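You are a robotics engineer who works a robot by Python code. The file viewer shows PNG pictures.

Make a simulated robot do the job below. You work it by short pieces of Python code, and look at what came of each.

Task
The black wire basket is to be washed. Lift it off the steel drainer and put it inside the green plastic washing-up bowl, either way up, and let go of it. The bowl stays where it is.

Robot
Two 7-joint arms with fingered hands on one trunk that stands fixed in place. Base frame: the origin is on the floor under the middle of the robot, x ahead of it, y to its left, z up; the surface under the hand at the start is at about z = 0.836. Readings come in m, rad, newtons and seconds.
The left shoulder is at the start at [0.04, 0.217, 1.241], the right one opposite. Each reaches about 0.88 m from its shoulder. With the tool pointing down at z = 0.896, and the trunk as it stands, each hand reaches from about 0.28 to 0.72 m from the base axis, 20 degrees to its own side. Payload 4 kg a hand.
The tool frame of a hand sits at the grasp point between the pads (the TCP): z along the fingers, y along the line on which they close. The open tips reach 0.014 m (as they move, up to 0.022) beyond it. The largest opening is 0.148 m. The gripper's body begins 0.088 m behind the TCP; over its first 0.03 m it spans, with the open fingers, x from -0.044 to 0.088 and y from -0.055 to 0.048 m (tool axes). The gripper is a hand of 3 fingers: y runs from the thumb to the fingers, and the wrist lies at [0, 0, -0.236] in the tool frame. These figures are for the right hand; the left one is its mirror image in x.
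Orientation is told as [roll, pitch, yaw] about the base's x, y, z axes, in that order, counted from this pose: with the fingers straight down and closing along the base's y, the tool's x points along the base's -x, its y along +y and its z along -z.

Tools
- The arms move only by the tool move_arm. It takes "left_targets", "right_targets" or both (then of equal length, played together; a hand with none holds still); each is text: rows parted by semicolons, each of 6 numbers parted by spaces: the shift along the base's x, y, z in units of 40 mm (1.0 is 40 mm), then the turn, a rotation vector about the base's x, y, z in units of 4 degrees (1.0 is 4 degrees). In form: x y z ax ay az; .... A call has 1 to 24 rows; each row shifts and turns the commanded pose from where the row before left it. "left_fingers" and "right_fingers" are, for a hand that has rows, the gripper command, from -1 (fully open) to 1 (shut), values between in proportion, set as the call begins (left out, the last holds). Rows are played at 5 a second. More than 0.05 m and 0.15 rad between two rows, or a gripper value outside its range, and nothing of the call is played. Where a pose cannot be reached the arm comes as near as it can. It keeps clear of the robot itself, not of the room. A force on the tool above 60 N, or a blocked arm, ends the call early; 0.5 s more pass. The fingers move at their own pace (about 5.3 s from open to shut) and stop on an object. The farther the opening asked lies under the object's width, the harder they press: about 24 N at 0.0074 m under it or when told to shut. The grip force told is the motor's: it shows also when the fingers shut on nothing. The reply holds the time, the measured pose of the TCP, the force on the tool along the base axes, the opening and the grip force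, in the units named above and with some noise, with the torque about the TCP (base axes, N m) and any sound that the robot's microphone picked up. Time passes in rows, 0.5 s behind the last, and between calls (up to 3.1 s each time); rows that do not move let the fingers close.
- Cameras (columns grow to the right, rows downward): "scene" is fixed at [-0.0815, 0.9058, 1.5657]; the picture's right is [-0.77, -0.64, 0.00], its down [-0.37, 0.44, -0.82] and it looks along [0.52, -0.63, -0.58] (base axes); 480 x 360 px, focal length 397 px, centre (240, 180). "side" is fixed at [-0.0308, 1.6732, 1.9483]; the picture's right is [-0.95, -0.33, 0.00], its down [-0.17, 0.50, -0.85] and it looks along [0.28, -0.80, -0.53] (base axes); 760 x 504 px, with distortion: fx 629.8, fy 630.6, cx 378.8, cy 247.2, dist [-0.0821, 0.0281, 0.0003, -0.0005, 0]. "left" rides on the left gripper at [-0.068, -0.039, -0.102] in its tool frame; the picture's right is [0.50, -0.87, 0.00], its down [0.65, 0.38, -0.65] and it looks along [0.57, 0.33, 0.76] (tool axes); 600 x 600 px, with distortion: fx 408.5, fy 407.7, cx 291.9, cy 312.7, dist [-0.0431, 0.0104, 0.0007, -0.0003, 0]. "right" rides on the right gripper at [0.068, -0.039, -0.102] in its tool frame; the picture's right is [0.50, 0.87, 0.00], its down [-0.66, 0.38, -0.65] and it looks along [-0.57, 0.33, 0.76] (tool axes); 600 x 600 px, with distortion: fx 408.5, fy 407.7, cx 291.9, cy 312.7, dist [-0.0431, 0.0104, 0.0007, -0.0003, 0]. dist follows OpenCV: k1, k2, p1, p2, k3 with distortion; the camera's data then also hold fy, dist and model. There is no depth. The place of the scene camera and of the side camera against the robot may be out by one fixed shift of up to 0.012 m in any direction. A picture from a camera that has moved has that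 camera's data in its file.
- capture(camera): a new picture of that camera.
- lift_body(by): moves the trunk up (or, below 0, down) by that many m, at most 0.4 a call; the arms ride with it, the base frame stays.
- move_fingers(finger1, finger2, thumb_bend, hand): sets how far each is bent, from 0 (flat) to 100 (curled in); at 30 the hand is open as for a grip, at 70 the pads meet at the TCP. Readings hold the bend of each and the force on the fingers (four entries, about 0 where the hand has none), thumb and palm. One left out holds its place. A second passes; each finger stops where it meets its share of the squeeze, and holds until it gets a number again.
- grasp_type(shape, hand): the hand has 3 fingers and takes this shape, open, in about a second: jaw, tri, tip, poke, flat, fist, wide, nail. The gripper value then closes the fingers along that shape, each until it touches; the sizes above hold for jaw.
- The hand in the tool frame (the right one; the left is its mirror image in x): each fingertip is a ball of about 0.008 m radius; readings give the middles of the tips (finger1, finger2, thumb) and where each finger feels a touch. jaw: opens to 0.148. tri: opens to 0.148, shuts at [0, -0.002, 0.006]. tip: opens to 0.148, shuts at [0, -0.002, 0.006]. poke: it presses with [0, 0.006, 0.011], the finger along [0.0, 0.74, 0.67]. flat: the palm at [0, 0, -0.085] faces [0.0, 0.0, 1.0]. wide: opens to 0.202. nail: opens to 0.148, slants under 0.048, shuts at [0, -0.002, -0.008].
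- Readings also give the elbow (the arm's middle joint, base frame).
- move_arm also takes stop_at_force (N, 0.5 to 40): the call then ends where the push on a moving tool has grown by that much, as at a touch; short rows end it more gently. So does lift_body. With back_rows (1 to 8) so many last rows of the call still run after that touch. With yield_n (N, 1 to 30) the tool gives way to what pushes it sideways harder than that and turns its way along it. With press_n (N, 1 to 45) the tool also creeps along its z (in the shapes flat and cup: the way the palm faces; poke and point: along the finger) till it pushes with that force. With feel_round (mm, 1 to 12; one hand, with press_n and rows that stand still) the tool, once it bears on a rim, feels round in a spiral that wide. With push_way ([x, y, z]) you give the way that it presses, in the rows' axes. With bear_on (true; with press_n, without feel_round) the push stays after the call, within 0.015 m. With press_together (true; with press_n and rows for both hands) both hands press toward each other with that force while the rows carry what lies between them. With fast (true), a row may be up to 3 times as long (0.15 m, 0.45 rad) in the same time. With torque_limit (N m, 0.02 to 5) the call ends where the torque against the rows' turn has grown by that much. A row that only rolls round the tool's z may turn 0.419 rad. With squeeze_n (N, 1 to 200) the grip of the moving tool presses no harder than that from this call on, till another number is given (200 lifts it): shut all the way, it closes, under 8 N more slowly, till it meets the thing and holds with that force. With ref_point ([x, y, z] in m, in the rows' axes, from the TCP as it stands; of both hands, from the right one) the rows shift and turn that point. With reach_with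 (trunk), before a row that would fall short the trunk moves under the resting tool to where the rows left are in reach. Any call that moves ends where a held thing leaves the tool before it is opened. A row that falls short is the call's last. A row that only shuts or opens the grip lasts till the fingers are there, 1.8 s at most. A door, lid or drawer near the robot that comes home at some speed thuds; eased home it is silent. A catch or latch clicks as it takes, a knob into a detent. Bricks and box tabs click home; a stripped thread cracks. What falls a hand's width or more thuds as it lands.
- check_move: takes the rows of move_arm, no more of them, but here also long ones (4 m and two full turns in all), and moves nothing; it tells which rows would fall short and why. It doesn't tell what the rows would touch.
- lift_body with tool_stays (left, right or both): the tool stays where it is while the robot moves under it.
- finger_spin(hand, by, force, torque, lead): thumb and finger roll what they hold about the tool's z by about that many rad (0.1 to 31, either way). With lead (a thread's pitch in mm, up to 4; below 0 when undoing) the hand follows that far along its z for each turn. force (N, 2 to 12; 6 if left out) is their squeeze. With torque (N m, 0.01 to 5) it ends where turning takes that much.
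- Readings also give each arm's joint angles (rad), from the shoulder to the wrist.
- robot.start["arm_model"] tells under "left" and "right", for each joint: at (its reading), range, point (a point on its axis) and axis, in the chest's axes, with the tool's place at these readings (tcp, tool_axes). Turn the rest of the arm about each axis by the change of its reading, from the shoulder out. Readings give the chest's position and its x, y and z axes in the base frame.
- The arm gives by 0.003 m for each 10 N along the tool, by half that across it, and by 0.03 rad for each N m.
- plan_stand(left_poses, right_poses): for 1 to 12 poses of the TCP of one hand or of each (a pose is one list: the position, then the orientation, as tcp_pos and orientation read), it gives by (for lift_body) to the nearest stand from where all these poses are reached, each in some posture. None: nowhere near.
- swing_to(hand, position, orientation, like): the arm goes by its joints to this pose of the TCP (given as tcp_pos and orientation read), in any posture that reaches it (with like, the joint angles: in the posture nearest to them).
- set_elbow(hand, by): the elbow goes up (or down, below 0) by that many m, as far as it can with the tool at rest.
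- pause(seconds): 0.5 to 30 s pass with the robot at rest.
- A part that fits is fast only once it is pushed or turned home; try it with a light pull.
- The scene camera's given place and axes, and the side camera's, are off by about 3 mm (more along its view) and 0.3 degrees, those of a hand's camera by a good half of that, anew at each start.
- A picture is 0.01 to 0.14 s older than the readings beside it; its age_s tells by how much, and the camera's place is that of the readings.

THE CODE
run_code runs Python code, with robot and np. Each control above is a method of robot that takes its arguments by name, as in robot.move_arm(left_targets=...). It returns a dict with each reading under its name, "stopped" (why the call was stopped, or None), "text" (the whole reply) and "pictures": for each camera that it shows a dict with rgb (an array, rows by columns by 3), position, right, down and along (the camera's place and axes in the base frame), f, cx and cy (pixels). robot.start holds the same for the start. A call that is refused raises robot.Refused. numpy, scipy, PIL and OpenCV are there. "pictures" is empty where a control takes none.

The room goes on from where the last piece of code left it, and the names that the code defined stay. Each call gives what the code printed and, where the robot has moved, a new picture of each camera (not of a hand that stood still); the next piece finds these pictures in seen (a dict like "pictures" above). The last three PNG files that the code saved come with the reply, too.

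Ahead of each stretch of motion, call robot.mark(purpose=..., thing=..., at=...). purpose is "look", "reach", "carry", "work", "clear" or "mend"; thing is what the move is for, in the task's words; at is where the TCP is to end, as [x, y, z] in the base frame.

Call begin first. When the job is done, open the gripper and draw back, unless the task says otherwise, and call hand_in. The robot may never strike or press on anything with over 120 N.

Request:
begin()

```text
The code runs in /workdir/runs/start0.
time: 0.0
left_tcp_pos: [0.3455, 0.3589, 1.2929]
left_orientation: [0.0, -0.001, 0.0]
left_wrist_force: [-0.4, 0.0, 0.2]
left_ft_torque: [0.03, -0.01, 0.01]
left_opening: 0.1478
left_finger_force: 0.1
left_shape: jaw
left_bend: [30.0, 30.0, 30.0]
left_finger forces: [0.0, 0.0, 0.0, 0.0, 0.0, 0.0]
left_fingertips: [[-0.0712, 0.0405, 0.0056], [0.071, 0.0411, 0.0069], [0.0001, -0.0823, 0.0068]]
left_joint angles: [-0.068, 2.356, 0.405, 1.847, -1.368, 1.93, -1.717]
left_elbow: [0.0858, 0.4638, 1.5046]
right_tcp_pos: [0.3807, 0.0492, 1.2951]
right_orientation: [-0.001, 0.001, 0.0]
right_wrist_force: [0.0, -0.4, 0.5]
right_ft_torque: [0.0, -0.01, -0.02]
right_opening: 0.1479
right_finger_force: 0.1
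right_shape: jaw
right_bend: [30.0, 30.0, 30.0]
right_finger forces: [0.0, 0.0, 0.1, 0.1, 0.0, 0.0]
right_fingertips: [[0.071, 0.0411, 0.0062], [-0.0715, 0.0409, 0.0058], [-0.0005, -0.0823, 0.0061]]
right_joint angles: [2.175, 0.087, -1.407, 1.491, -1.789, 2.262, 2.281]
right_elbow: [0.3401, -0.2176, 1.4524]
trunk travel left (down, up): [-0.411, 0.095]
chest position: [0.0058, 0.0017, 1.2412]
chest axes: [[1.0, -0.0002, -0.0035], [0.0002, 1.0, -0.0017], [0.0035, 0.0017, 1.0]]
at 0 s; pictures: scene, right, left, side
```

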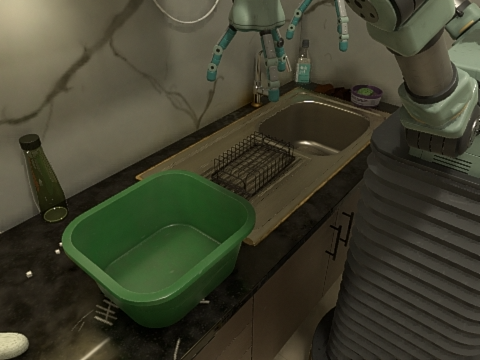

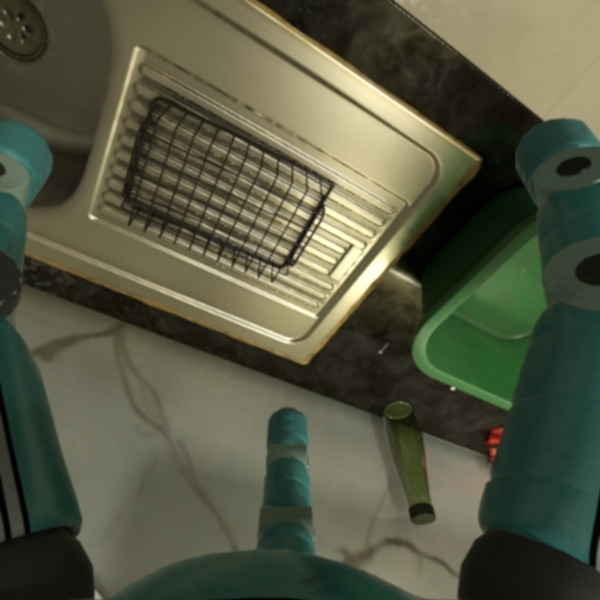

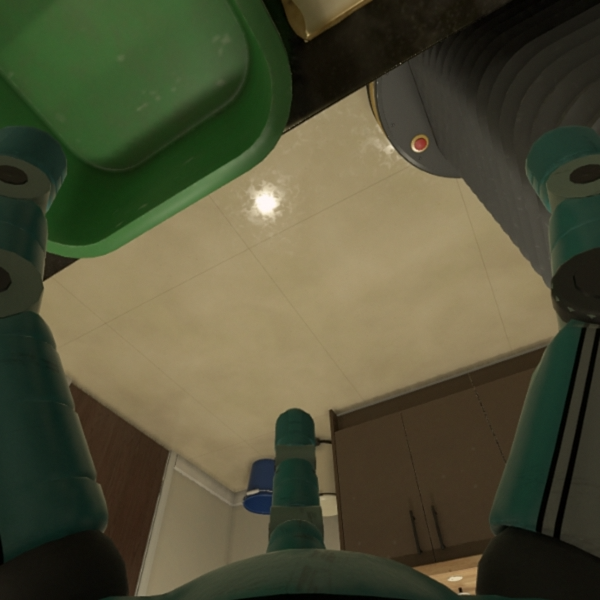

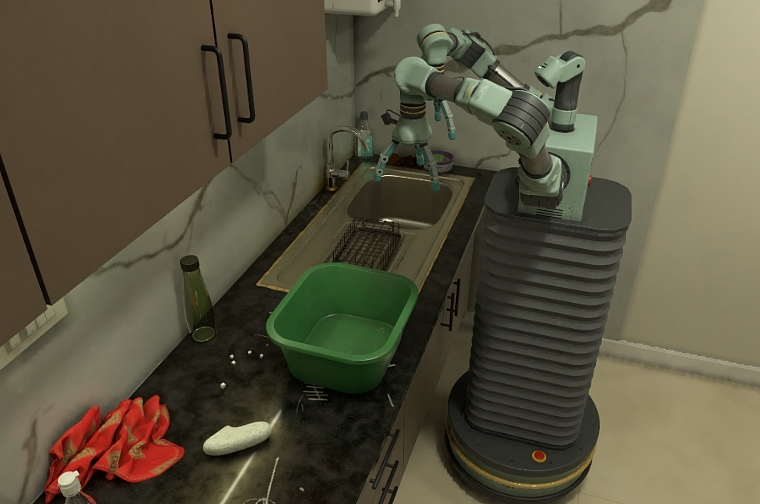

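```python
from PIL import Image
import cv2, os
print(robot.start.keys())
P=robot.start['pictures']
for k,v in P.items():
    print(k,{a:(b if a!='rgb' else b.shape) for a,b in v.items()})
print(robot.start['arm_model'])
def crop(p,box,s,name):
    im=Image.fromarray(np.asarray(p['rgb']).astype(np.uint8)).crop(box)
    im=im.resize((im.width*s,im.height*s),Image.BICUBIC); im.save(name)
crop(P['right'],(100,70,360,310),4,'a.png')
crop(P['scene'],(190,115,320,215),8,'b.png')
crop(P['side'],(310,200,430,290),8,'c.png')
```

```text
dict_keys(['stopped', 'text', 'time', 'left_tcp_pos', 'left_orientation', 'left_wrist_force', 'left_ft_torque', 'left_opening', 'left_finger_force', 'left_shape', 'left_bend', 'left_finger forces', 'left_fingertips', 'left_joint angles', 'left_elbow', 'right_tcp_pos', 'right_orientation', 'right_wrist_force', 'right_ft_torque', 'right_opening', 'right_finger_force', 'right_shape', 'right_bend', 'right_finger forces', 'right_fingertips', 'right_joint angles', 'right_elbow', 'trunk travel left (down, up)', 'chest position', 'chest axes', 'pictures', 'arm_model'])
scene {'position': array([-0.0815,  0.9058,  1.5657]), 'right': array([-0.7688, -0.6395,  0.    ]), 'down': array([-0.3698,  0.4446, -0.8159]), 'along': array([ 0.5217, -0.6272, -0.5782]), 'f': 397.3, 'cx': 240.0, 'cy': 180.0, 'age_s': 0.051, 'rgb': (360, 480, 3)}
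right {'position': array([0.3118, 0.0117, 1.3971]), 'right': array([-0.4995,  0.8663, -0.0011]), 'down': array([0.6554, 0.3787, 0.6534]), 'along': array([ 0.5665,  0.3256, -0.757 ]), 'f': 408.5, 'cx': 291.9, 'cy': 312.7, 'fy': 407.7, 'dist': array([-0.0431,  0.0104,  0.0007, -0.0003,  0.    ]), 'model': 'radial', 'age_s': 0.053, 'rgb': (600, 600, 3)}
left {'position': array([0.4148, 0.319 , 1.3955]), 'right': array([-5.010e-01, -8.655e-01,  4.000e-04]), 'down': array([-0.6547,  0.3793,  0.6539]), 'along': array([-0.566 ,  0.3273, -0.7566]), 'f': 408.5, 'cx': 291.9, 'cy': 312.7, 'fy': 407.7, 'dist': array([-0.0431,  0.0104,  0.0007, -0.0003,  0.    ]), 'model': 'radial', 'age_s': 0.044, 'rgb': (600, 600, 3)}
side {'position': array([-0.0308,  1.6732,  1.9483]), 'right': array([-0.9456, -0.3253,  0.    ]), 'down': array([-0.173 ,  0.5028, -0.8469]), 'along': array([ 0.2755, -0.8008, -0.5317]), 'f': 629.8, 'cx': 378.8, 'cy': 247.2, 'fy': 630.6, 'dist': array([-0.0821,  0.0281,  0.0003, -0.0005,  0.    ]), 'model': 'radial', 'age_s': 0.034, 'rgb': (504, 760, 3)}
{'left': {'at': [-0.06807, 2.35637, 0.40527, 1.84621, -1.36851, 1.93016, -1.71723], 'range': [[-1.15192, 2.96706], [-0.40143, 2.56563], [-2.56563, 2.56563], [0.03491, 2.51327], [-2.86234, 2.86234], [-2.86234, 2.86234], [-3.00197, 3.00197]], 'point': [[0.0357, 0.1443, 0.0012], [0.0357, 0.2145, 0.0013], [0.0407, 0.2918, 0.0788], [0.0805, 0.4638, 0.2661], [0.1683, 0.441, 0.2899], [0.336, 0.354, 0.2933], [0.3363, 0.3542, 0.2383]], 'axis': [[0.0, -1.0, -0.0017], [0.9979, 0.0001, -0.0645], [-0.0456, -0.7058, -0.7069], [0.3515, 0.6511, -0.6727], [-0.8874, 0.4606, -0.0179], [-0.1298, 0.8554, 0.5014], [-0.0062, -0.0024, 1.0]], 'slides': [False, False, False, False, False, False, False], 'tcp': [0.3374, 0.3546, 0.0576], 'tool_axes':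 [[-1.0, -0.0003, -0.0062], [-0.0003, 1.0, 0.0024], [0.0062, 0.0024, -1.0]]}, 'right': {'at': [2.17503, 0.08639, -1.40621, 1.48999, -1.78914, 2.26142, 2.28132], 'range': [[-1.15192, 2.96706], [-0.40143, 2.56563], [-2.56563, 2.56563], [0.03491, 2.51327], [-2.86234, 2.86234], [-2.86234, 2.86234], [-3.00197, 3.00197]], 'point': [[0.0357, -0.1485, 0.0007], [0.0357, -0.2187, 0.0006], [0.1253, -0.2282, 0.0629], [0.3337, -0.221, 0.2138], [0.3621, -0.1396, 0.2509], [0.3701, 0.044, 0.2944], [0.3704, 0.0442, 0.2394]], 'axis': [[0.0, -1.0, -0.0017], [0.571, 0.0014, -0.821], [0.8179, -0.0873, 0.5687], [-0.5749, -0.1645, 0.8015], [0.0426, 0.9722, 0.2301], [-0.5617, 0.6578, -0.5018], [0.0058, 0.0025, -1.0]], 'slides': [False, False, False, False, False, False, False], 'tcp': [0.3715, 0.0446, 0.0587], 'tool_axes': [[-1.0, 0.0004, -0.0058], [0.0004, 1.0, 0.0025], [0.0058, 0.0025, -1.0]]}}
at 0 s; pictures: a.png, b.png, c.png
```

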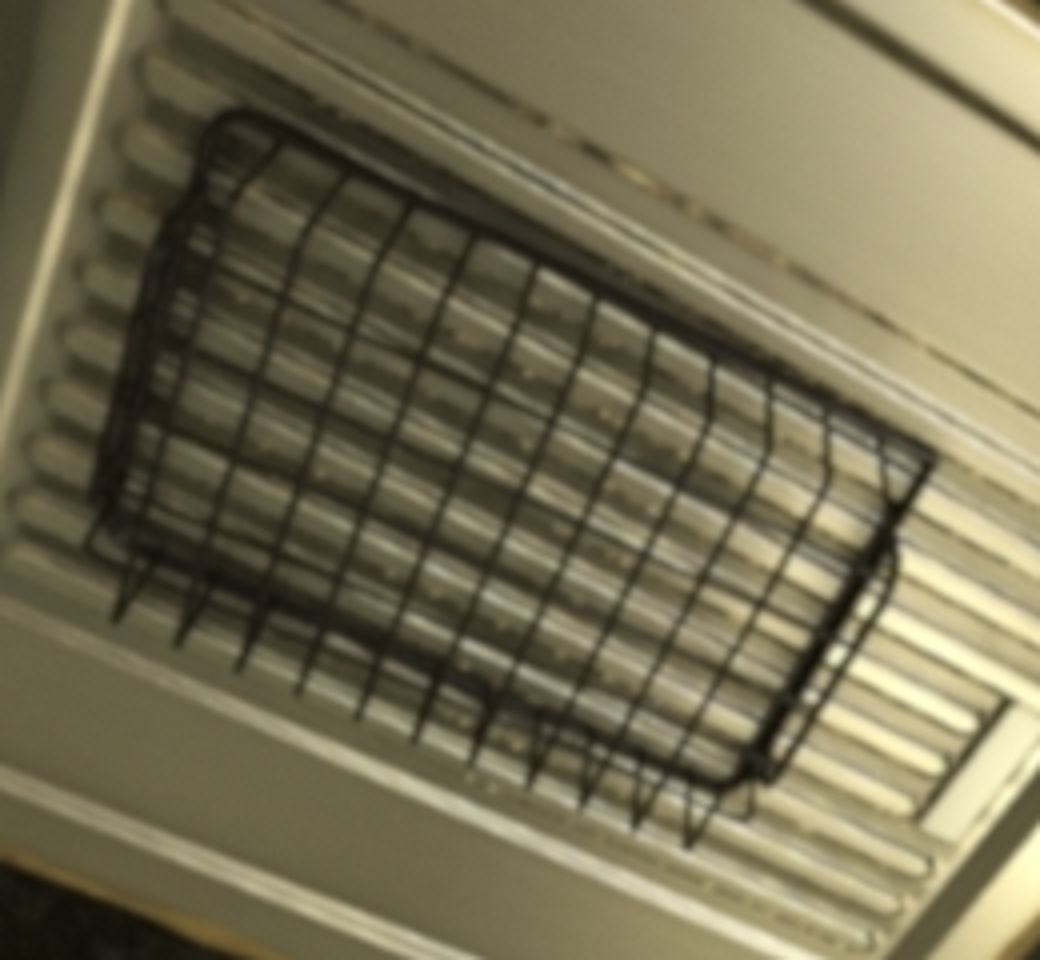

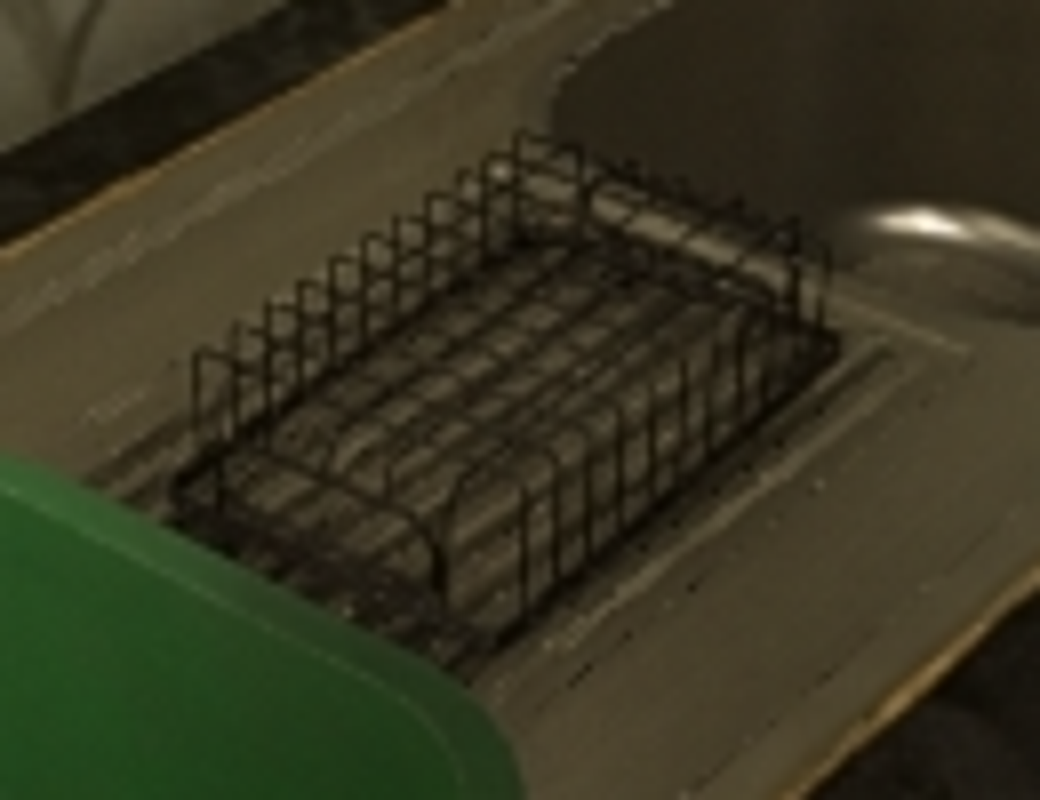

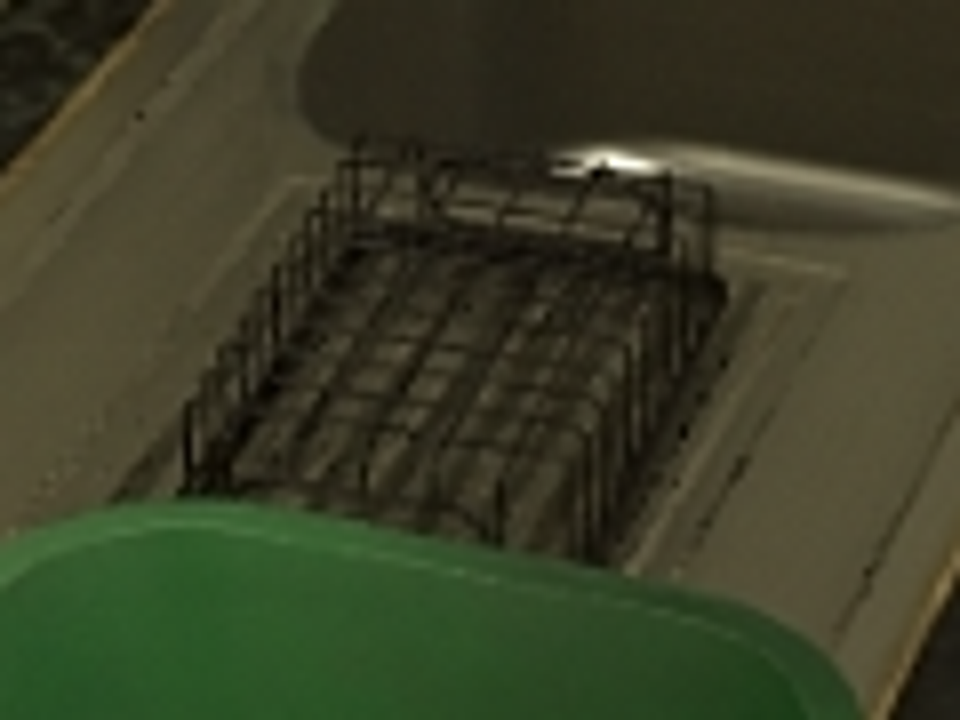

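```python
def K(p): return np.array([[p['f'],0,p['cx']],[0,p.get('fy',p['f']),p['cy']],[0,0,1.]])
def D(p): return np.asarray(p.get('dist',np.zeros(5)),float)
def Rm(p): return np.array([p['right'],p['down'],p['along']],float)
def ray(p,u,v):
    n=cv2.undistortPoints(np.array([[[u,v]]],float),K(p),D(p))[0,0]
    d=Rm(p).T@np.array([n[0],n[1],1.]); return np.array(p['position'],float),d/np.linalg.norm(d)
def onz(p,u,v,z):
    o,d=ray(p,u,v); return o+d*(z-o[2])/d[2]
def proj(p,X):
    X=np.atleast_2d(np.array(X,float)); c=(X-p['position'])@Rm(p).T
    return cv2.projectPoints(c,np.zeros(3),np.zeros(3),K(p),D(p))[0][:,0]
def tri(*obs):
    A=np.zeros((3,3));b=np.zeros(3)
    for p,u,v in obs:
        o,d=ray(p,u,v);M=np.eye(3)-np.outer(d,d);A+=M;b+=M@o
    X=np.linalg.solve(A,b)
    return X.round(4),[ (proj(p,X)[0]-[u,v]).round(1).tolist() for p,u,v in obs]
R_,S_,D_,L_=P['right'],P['scene'],P['side'],P['left']
def r(u,v): return (R_,100+(u+.5)/4-.5,70+(v+.5)/4-.5)
def s(u,v): return (S_,190+(u+.5)/8-.5,115+(v+.5)/8-.5)
def d(u,v): return (D_,310+(u+.5)/8-.5,200+(v+.5)/8-.5)
print('rim near +y',tri(r(935,458),s(495,645)))
print('rim near -y',tri(r(222,115),s(838,348),d(727,290)))
print('rim far +y',tri(r(735,788),s(168,492)))
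print('top far +y',tri(r(689,848),s(198,352),d(187,402)))
print('top far -y',tri(r(116,624),s(520,133),d(360,140)))
print('drainer corner near',tri((R_,481,159),(S_,254,245)))
print('drainer corner far',tri((R_,305,364),(S_,136,178),(D_,257,285)))
for z in (0.836,0.845):
    print(z,[onz(*r(*q),z).round(3) for q in [(935,458),(222,115),(735,788),(95,520)]])
crop(S_,(40,150,280,345),4,'a.png')
crop(D_,(250,245,440,410),5,'b.png')
crop(L_,(0,0,380,300),3,'c.png')
```

```text
rim near +y (array([0.4831, 0.1757, 0.858 ]), [[0.1, -0.5], [-0.2, -0.1]])
rim near -y (array([ 0.4968, -0.0724,  0.8557]), [[0.9, -3.1], [-0.1, 1.1], [-1.2, -1.6]])
rim far +y (array([0.6378, 0.1831, 0.8602]), [[-0.1, 0.6], [0.2, 0.2]])
top far +y (array([0.638 , 0.1648, 0.9113]), [[-0.2, 0.2], [-0.2, 1.3], [-0.0, -1.3]])
top far -y (array([ 0.6467, -0.0449,  0.9156]), [[0.2, -0.8], [-0.4, 1.4], [-0.1, -1.6]])
drainer corner near (array([0.3542, 0.3283, 0.8533]), [[0.3, -0.9], [-0.4, -0.2]])
drainer corner far (array([0.819 , 0.3343, 0.8512]), [[0.4, -1.8], [-0.6, 0.7], [-0.5, -1.6]])
0.836 [array([0.491, 0.183, 0.836]), array([ 0.508, -0.075,  0.836]), array([0.651, 0.19 , 0.836]), array([ 0.665, -0.073,  0.836])]
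0.845 [array([0.488, 0.18 , 0.845]), array([ 0.505, -0.074,  0.845]), array([0.646, 0.188, 0.845]), array([ 0.659, -0.072,  0.845])]
at 0 s; pictures: a.png, b.png, c.png
```

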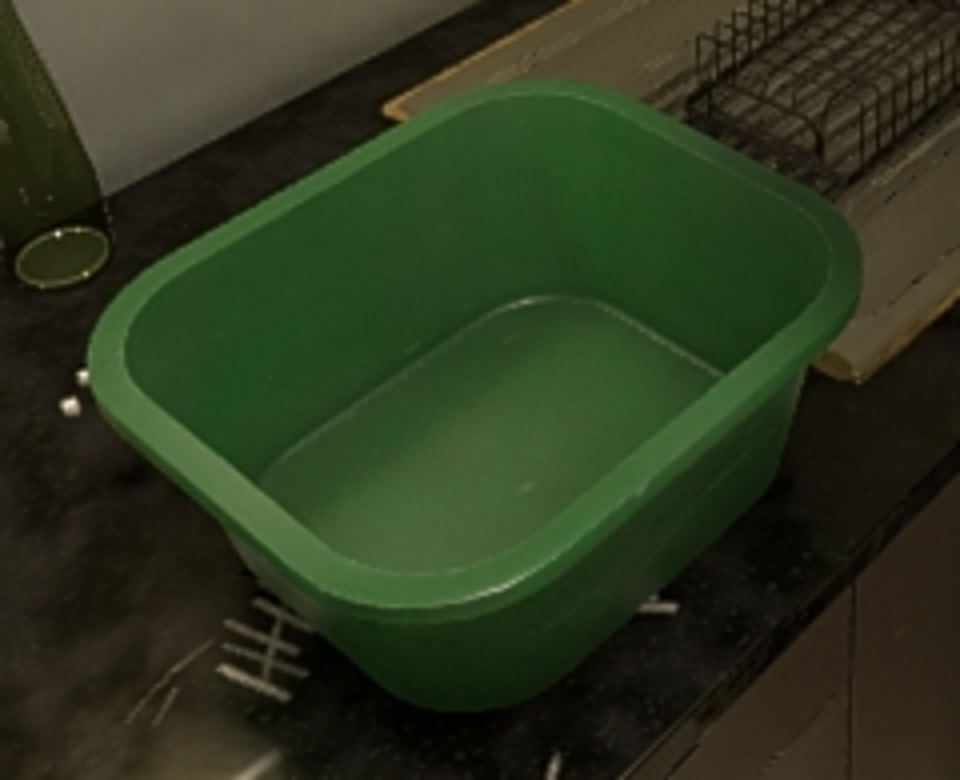

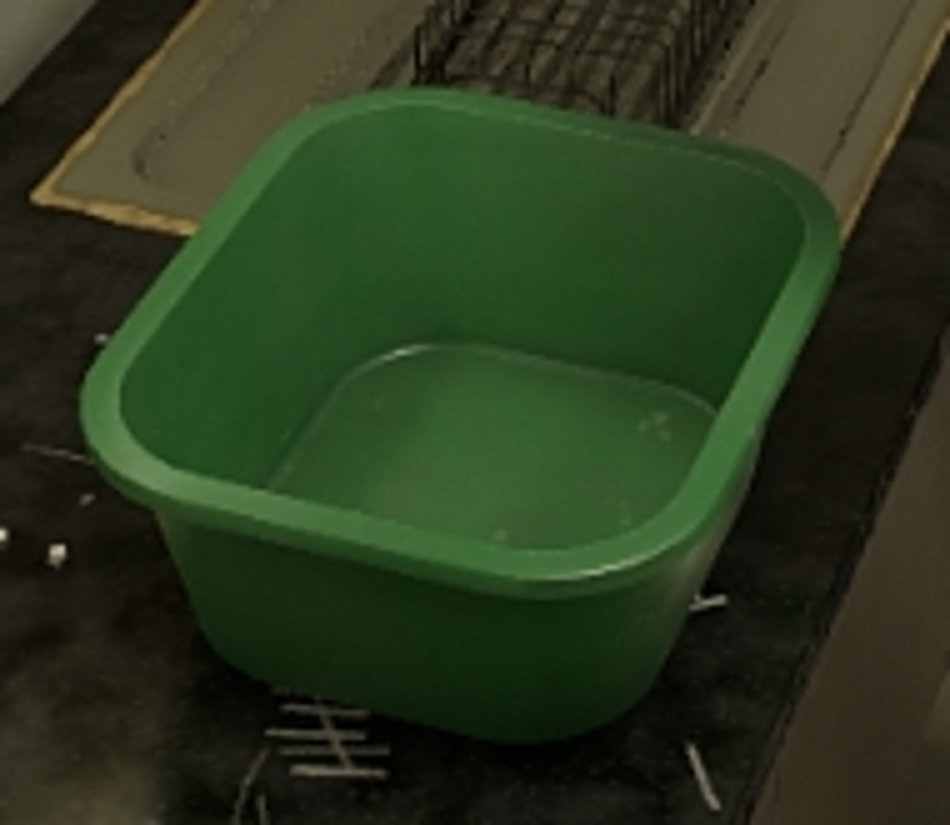

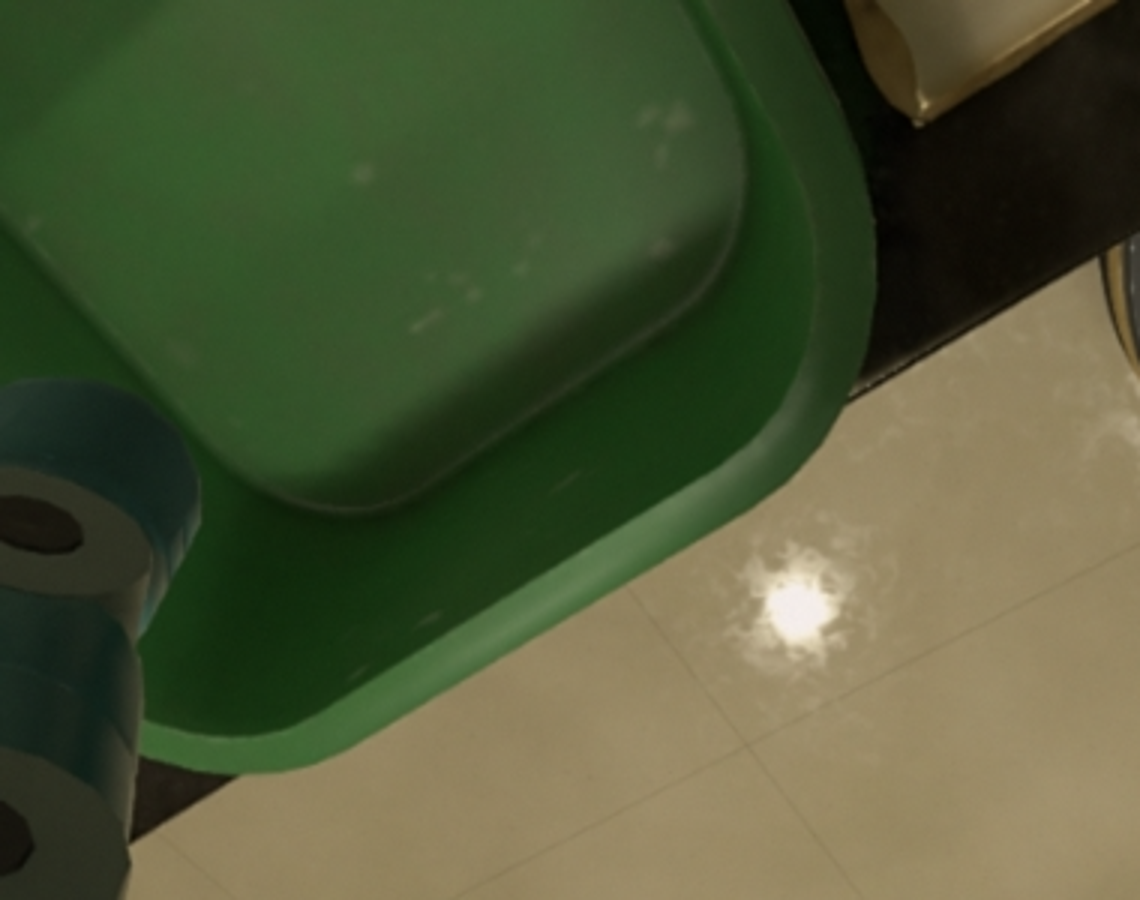

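```python
from scipy.optimize import least_squares
def s2(u,v): return (S_,40+(u+.5)/4-.5,150+(v+.5)/4-.5)
def d2(u,v): return (D_,250+(u+.5)/5-.5,245+(v+.5)/5-.5)
def l2(u,v): return (L_,(u+.5)/3-.5,(v+.5)/3-.5)
rim=[s2(*q) for q in [(124,355),(150,300),(250,235),(400,145),(530,95),(600,107),(700,160),(800,215),(832,265),(800,320),(700,402),(600,487),(520,550),(430,574),(350,555),(250,480),(160,412)]]+\
 [d2(*q) for q in [(120,405),(160,330),(250,210),(320,130),(400,103),(500,115),(650,145),(760,175),(805,230),(770,315),(720,415),(670,505),(550,551),(450,535),(300,498),(180,468)]]+\
 [l2(*q) for q in [(720,30),(790,160),(815,270),(790,390),(720,465),(550,572),(400,665),(300,722),(220,737)]]+\
 [(R_,*q) for q in [(427,352),(440,322),(480,285),(520,248),(440,372),(480,388),(510,401)]]
flo=[s2(*q) for q in [(270,462),(350,405),(450,340),(540,299),(600,305),(660,338),(715,372)]]+[d2(*q) for q in [(280,470),(330,395),(400,352),(470,347),(560,362),(660,383),(710,408)]]+[l2(*q) for q in [(690,15),(740,130),(735,240),(680,315),(540,410),(420,490),(350,514),(260,490),(150,385),(30,250)]]
def sd(X,c):
    cx,cy,a,b,rr,th,z=c
    q=(X[:,:2]-[cx,cy])@np.array([[np.cos(th),-np.sin(th)],[np.sin(th),np.cos(th)]])
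    q=np.abs(q)-[a-rr,b-rr]
    return np.linalg.norm(np.maximum(q,0),axis=1)+np.minimum(q.max(1),0)-rr
for name,obs,z0 in (('rim',rim,1.0),('floor',flo,.85)):
    f=lambda c: sd(np.array([onz(*o,c[6]) for o in obs]),c)
    o=least_squares(f,[.45,.5,.15,.18,.06,0,z0]); print(name,o.x.round(4),np.abs(o.fun).max().round(4),o.fun.std().round(4))
# ortho view of the basket
def ortho(p,z,x0,x1,y0,y1,res=0.0004):
    xs=np.arange(x1,x0,-res);ys=np.arange(y1,y0,-res)
    X,Y=np.meshgrid(xs,ys,indexing='ij')
    uv=proj(p,np.c_[X.ravel(),Y.ravel(),np.full(X.size,z)]).astype(np.float32)
    im=cv2.remap(np.asarray(p['rgb']).astype(np.uint8),uv[:,0].reshape(X.shape),uv[:,1].reshape(X.shape),cv2.INTER_CUBIC)
    for x in np.arange(np.ceil(x0/.02)*.02,x1,.02):
        v=int((x1-x)/res); cv2.line(im,(0,v),(12,v),(255,0,0)); cv2.putText(im,'%.2f'%x,(14,v+4),0,.4,(255,0,0))
    for y in np.arange(np.ceil(y0/.02)*.02,y1,.02):
        u=int((y1-y)/res); cv2.line(im,(u,0),(u,12),(255,0,0)); cv2.putText(im,'%.2f'%y,(u-15,24),0,.4,(255,0,0))
    return im
Image.fromarray(ortho(R_,0.912,.43,.70,-.12,.24)).save('a.png')
Image.fromarray(ortho(R_,0.857,.43,.70,-.12,.24)).save('b.png')
```

```text
rim [0.457  0.5227 0.1411 0.1601 0.0694 0.0033 0.9971] 0.0077 0.0032
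floor [ 0.4579  0.5251  0.1152  0.1365  0.0668 -0.0132  0.8591] 0.0067 0.0033
at 0 s; pictures: a.png, b.png
```

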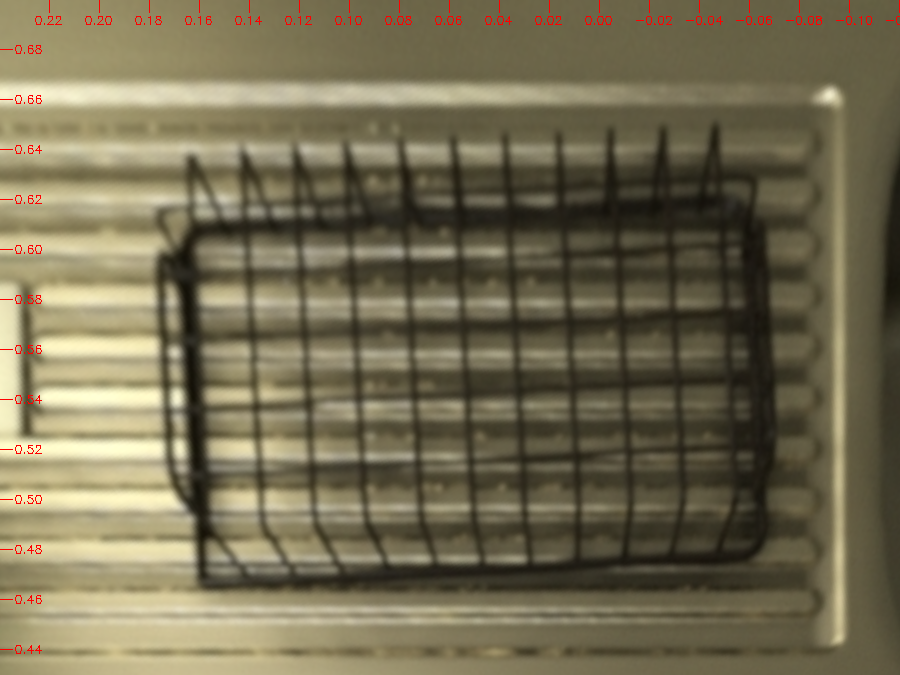

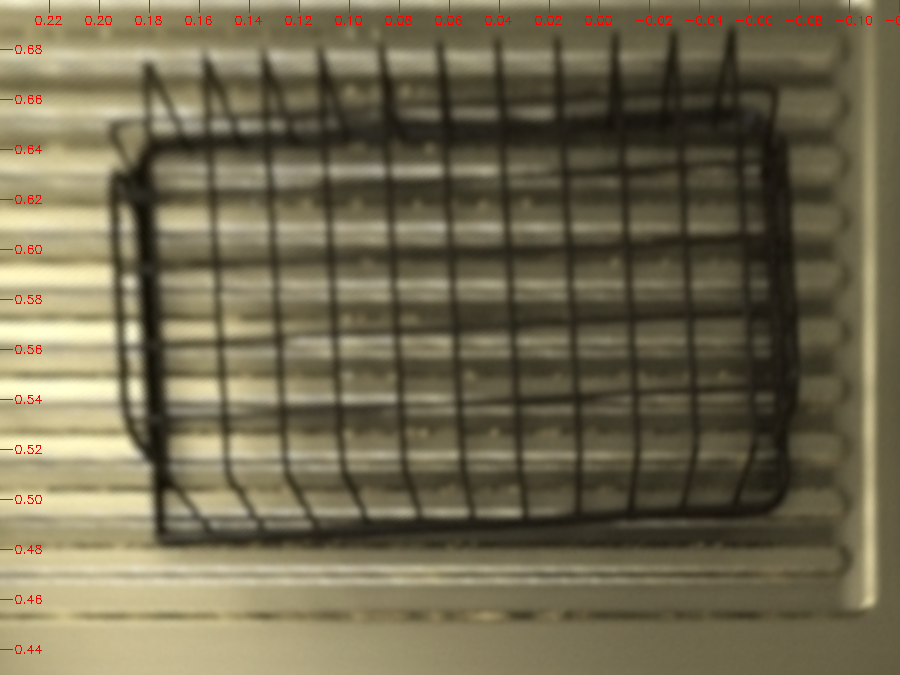

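```python
def avg(cam,n=8):
    ps=[robot.capture(camera=cam)['pictures'][cam] for _ in range(n)]
    p=dict(ps[-1]); p['rgb']=np.mean([np.asarray(q['rgb'],float) for q in ps],0)
    for k in ('position','right','down','along'): p[k]=np.mean([q[k] for q in ps],0)
    return p
Ra,Sa,Da=avg('right'),avg('scene'),avg('side')
def cropg(p,box,s,name,g=0.6):
    a=(255*(np.asarray(p['rgb'],float)/255)**g).astype(np.uint8)
    im=Image.fromarray(a).crop(box); im.resize((im.width*s,im.height*s),Image.LANCZOS).save(name)
cropg(Sa,(195,0,360,115),7,'a.png')
cropg(Sa,(200,122,305,205),11,'b.png')
cropg(Da,(360,85,470,200),9,'c.png')
```

```text
at 0 s; pictures: a.png, b.png, c.png
```

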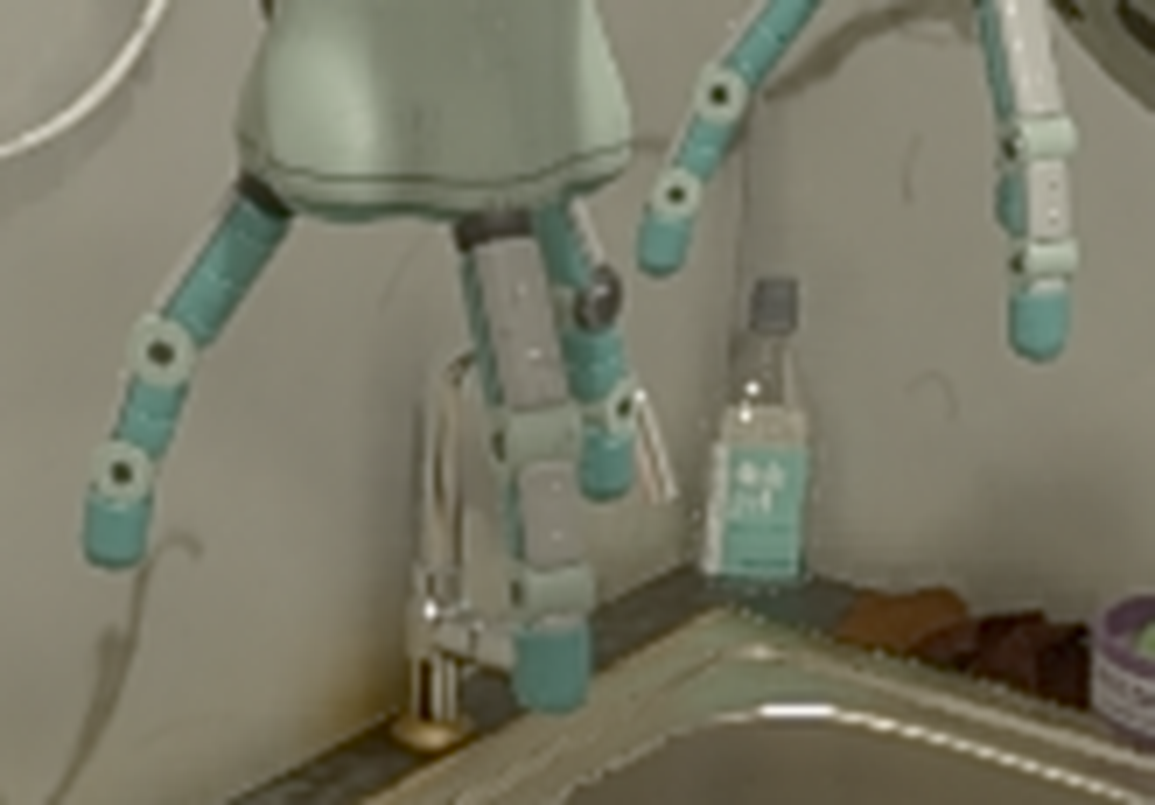

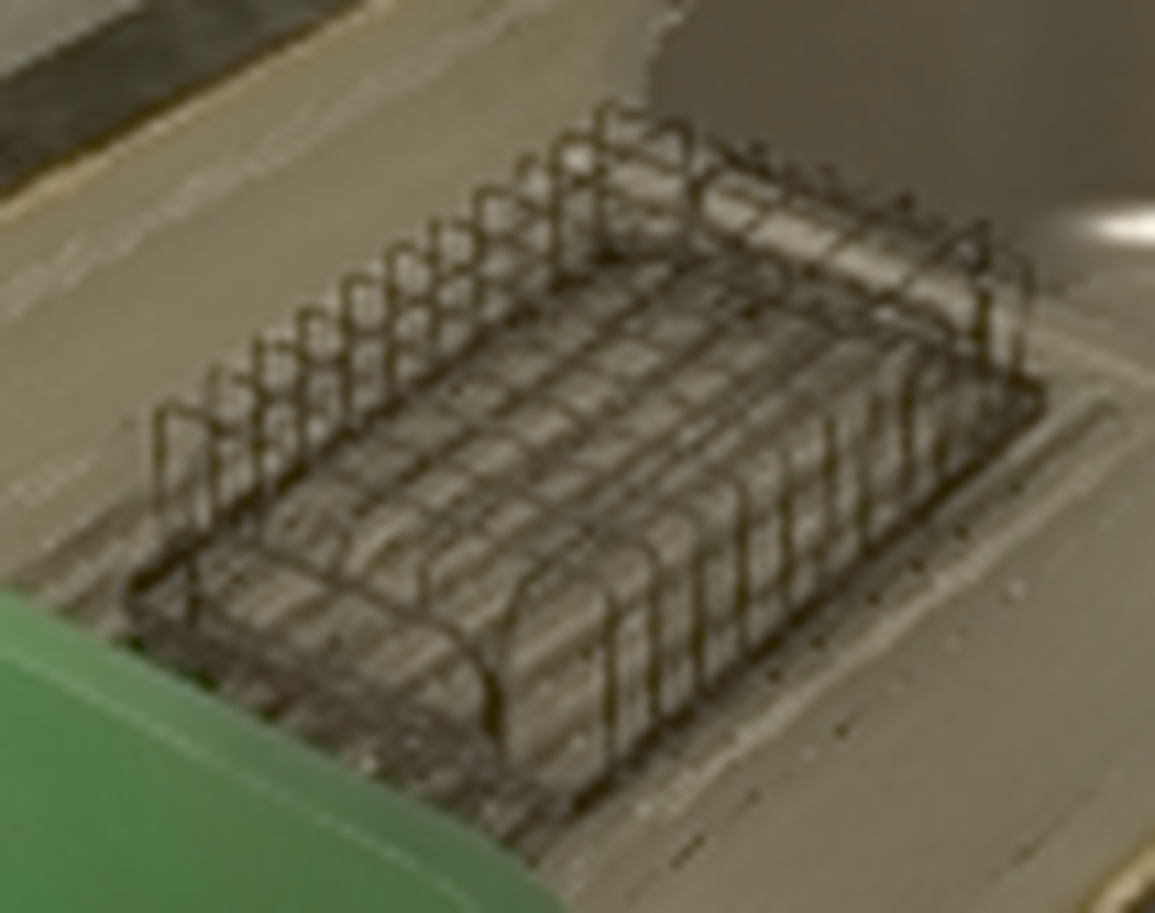

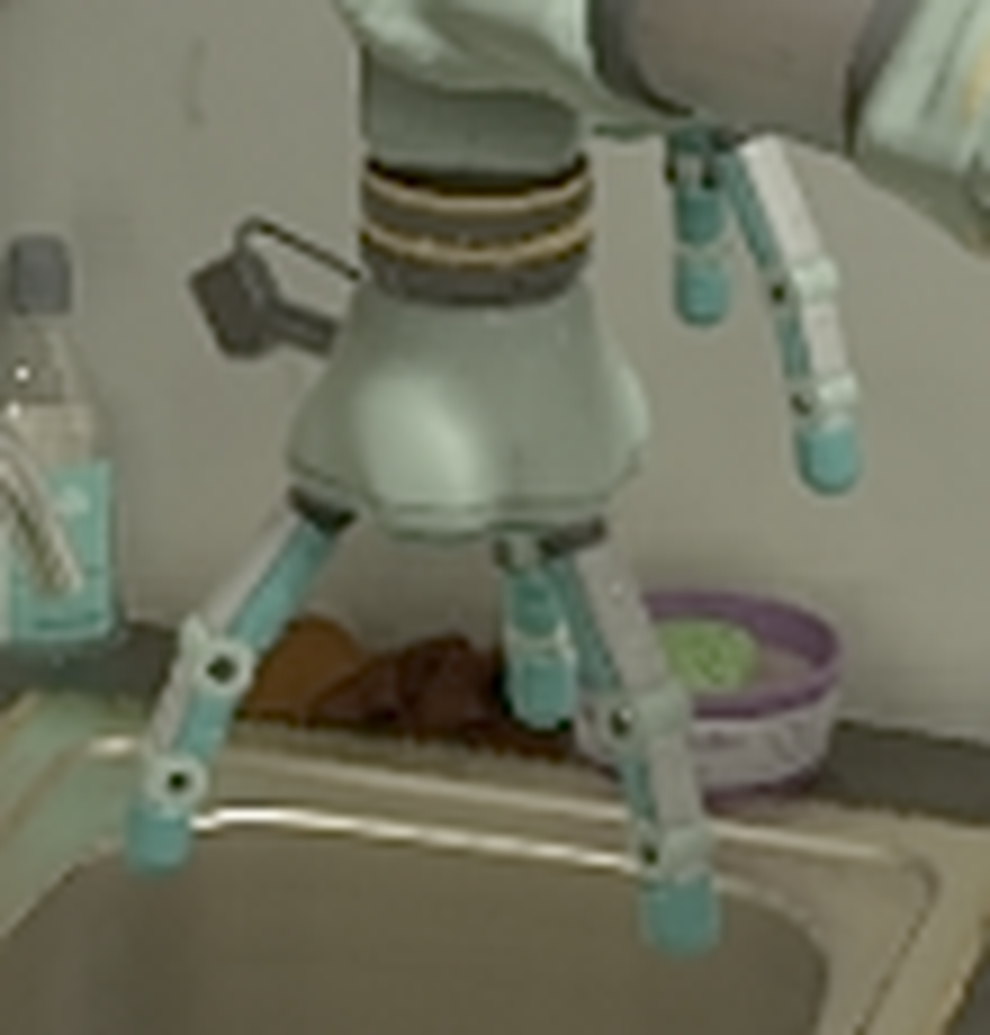

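```python
def Rz(a): return np.array([[np.cos(a),-np.sin(a),0],[np.sin(a),np.cos(a),0],[0,0,1]])
def orthob(p,c,yaw,z,hx=.11,hy=.15,res=0.00025,g=0.7):
    xs=np.arange(hx,-hx,-res);ys=np.arange(hy,-hy,-res)
    X,Y=np.meshgrid(xs,ys,indexing='ij')
    W=np.c_[X.ravel(),Y.ravel(),np.zeros(X.size)]@Rz(yaw).T+[c[0],c[1],z]
    uv=proj(p,W).astype(np.float32)
    a=(255*(np.asarray(p['rgb'],np.float32)/255)**g)
    im=cv2.remap(a,uv[:,0].reshape(X.shape),uv[:,1].reshape(X.shape),cv2.INTER_CUBIC)
    return np.clip(im,0,255),xs,ys
def ticks(im,xs,ys):
    im=np.ascontiguousarray(im.astype(np.uint8));res=xs[0]-xs[1]
    for x in np.arange(-.2,.2,.02):
        v=int((xs[0]-x)/res); cv2.line(im,(0,v),(12,v),(255,0,0)); cv2.putText(im,'%.2f'%x,(14,v+4),0,.4,(255,0,0))
        u=int((ys[0]-x)/res); cv2.line(im,(u,0),(u,12),(255,0,0)); cv2.putText(im,'%.2f'%x,(u-15,24),0,.4,(255,0,0))
    return Image.fromarray(im)
from scipy.signal import find_peaks
from scipy.ndimage import gaussian_filter1d
c0=(0.569,0.054)
for yd in (2,2.5,3,3.5,4):
    im,xs,ys=orthob(Ra,c0,np.radians(yd),.912)
    pr=im.mean(2)[(np.abs(xs)<.06)].mean(0); hp=gaussian_filter1d(pr,20)-pr
    pk,_=find_peaks(hp,height=8,distance=30); print(yd,hp[np.abs(ys)<.095].std().round(2),ys[pk].round(4))
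im,xs,ys=orthob(Ra,c0,np.radians(3),.912); ticks(im,xs,ys).save('a.png')
cropg(Ra,(112,88,345,292),5,'b.png',.7)
cropg(Da,(325,210,410,275),13,'c.png')
```

```text
2 8.27 [ 0.1205  0.1097  0.0852  0.0642  0.044   0.0215  0.0005 -0.02   -0.0418
 -0.0628 -0.0838 -0.1045 -0.1168 -0.1415]
2.5 8.77 [ 0.1205  0.11    0.0852  0.0642  0.044   0.0215  0.0005 -0.02   -0.0415
 -0.0628 -0.0838 -0.1048 -0.1168 -0.142 ]
3 9.0 [ 0.1207  0.1102  0.0852  0.0642  0.044   0.0215  0.0005 -0.02   -0.0415
 -0.0625 -0.0835 -0.1048 -0.1168 -0.1425]
3.5 8.92 [ 0.1207  0.1105  0.0852  0.0645  0.044   0.0217  0.0007 -0.02   -0.0415
 -0.0625 -0.0835 -0.1048 -0.1165 -0.1425]
4 8.54 [ 0.121   0.1105  0.0855  0.0645  0.044   0.0217  0.0007 -0.02   -0.0415
 -0.0623 -0.0835 -0.1048 -0.1198 -0.1423]
at 0 s; pictures: a.png, b.png, c.png
```

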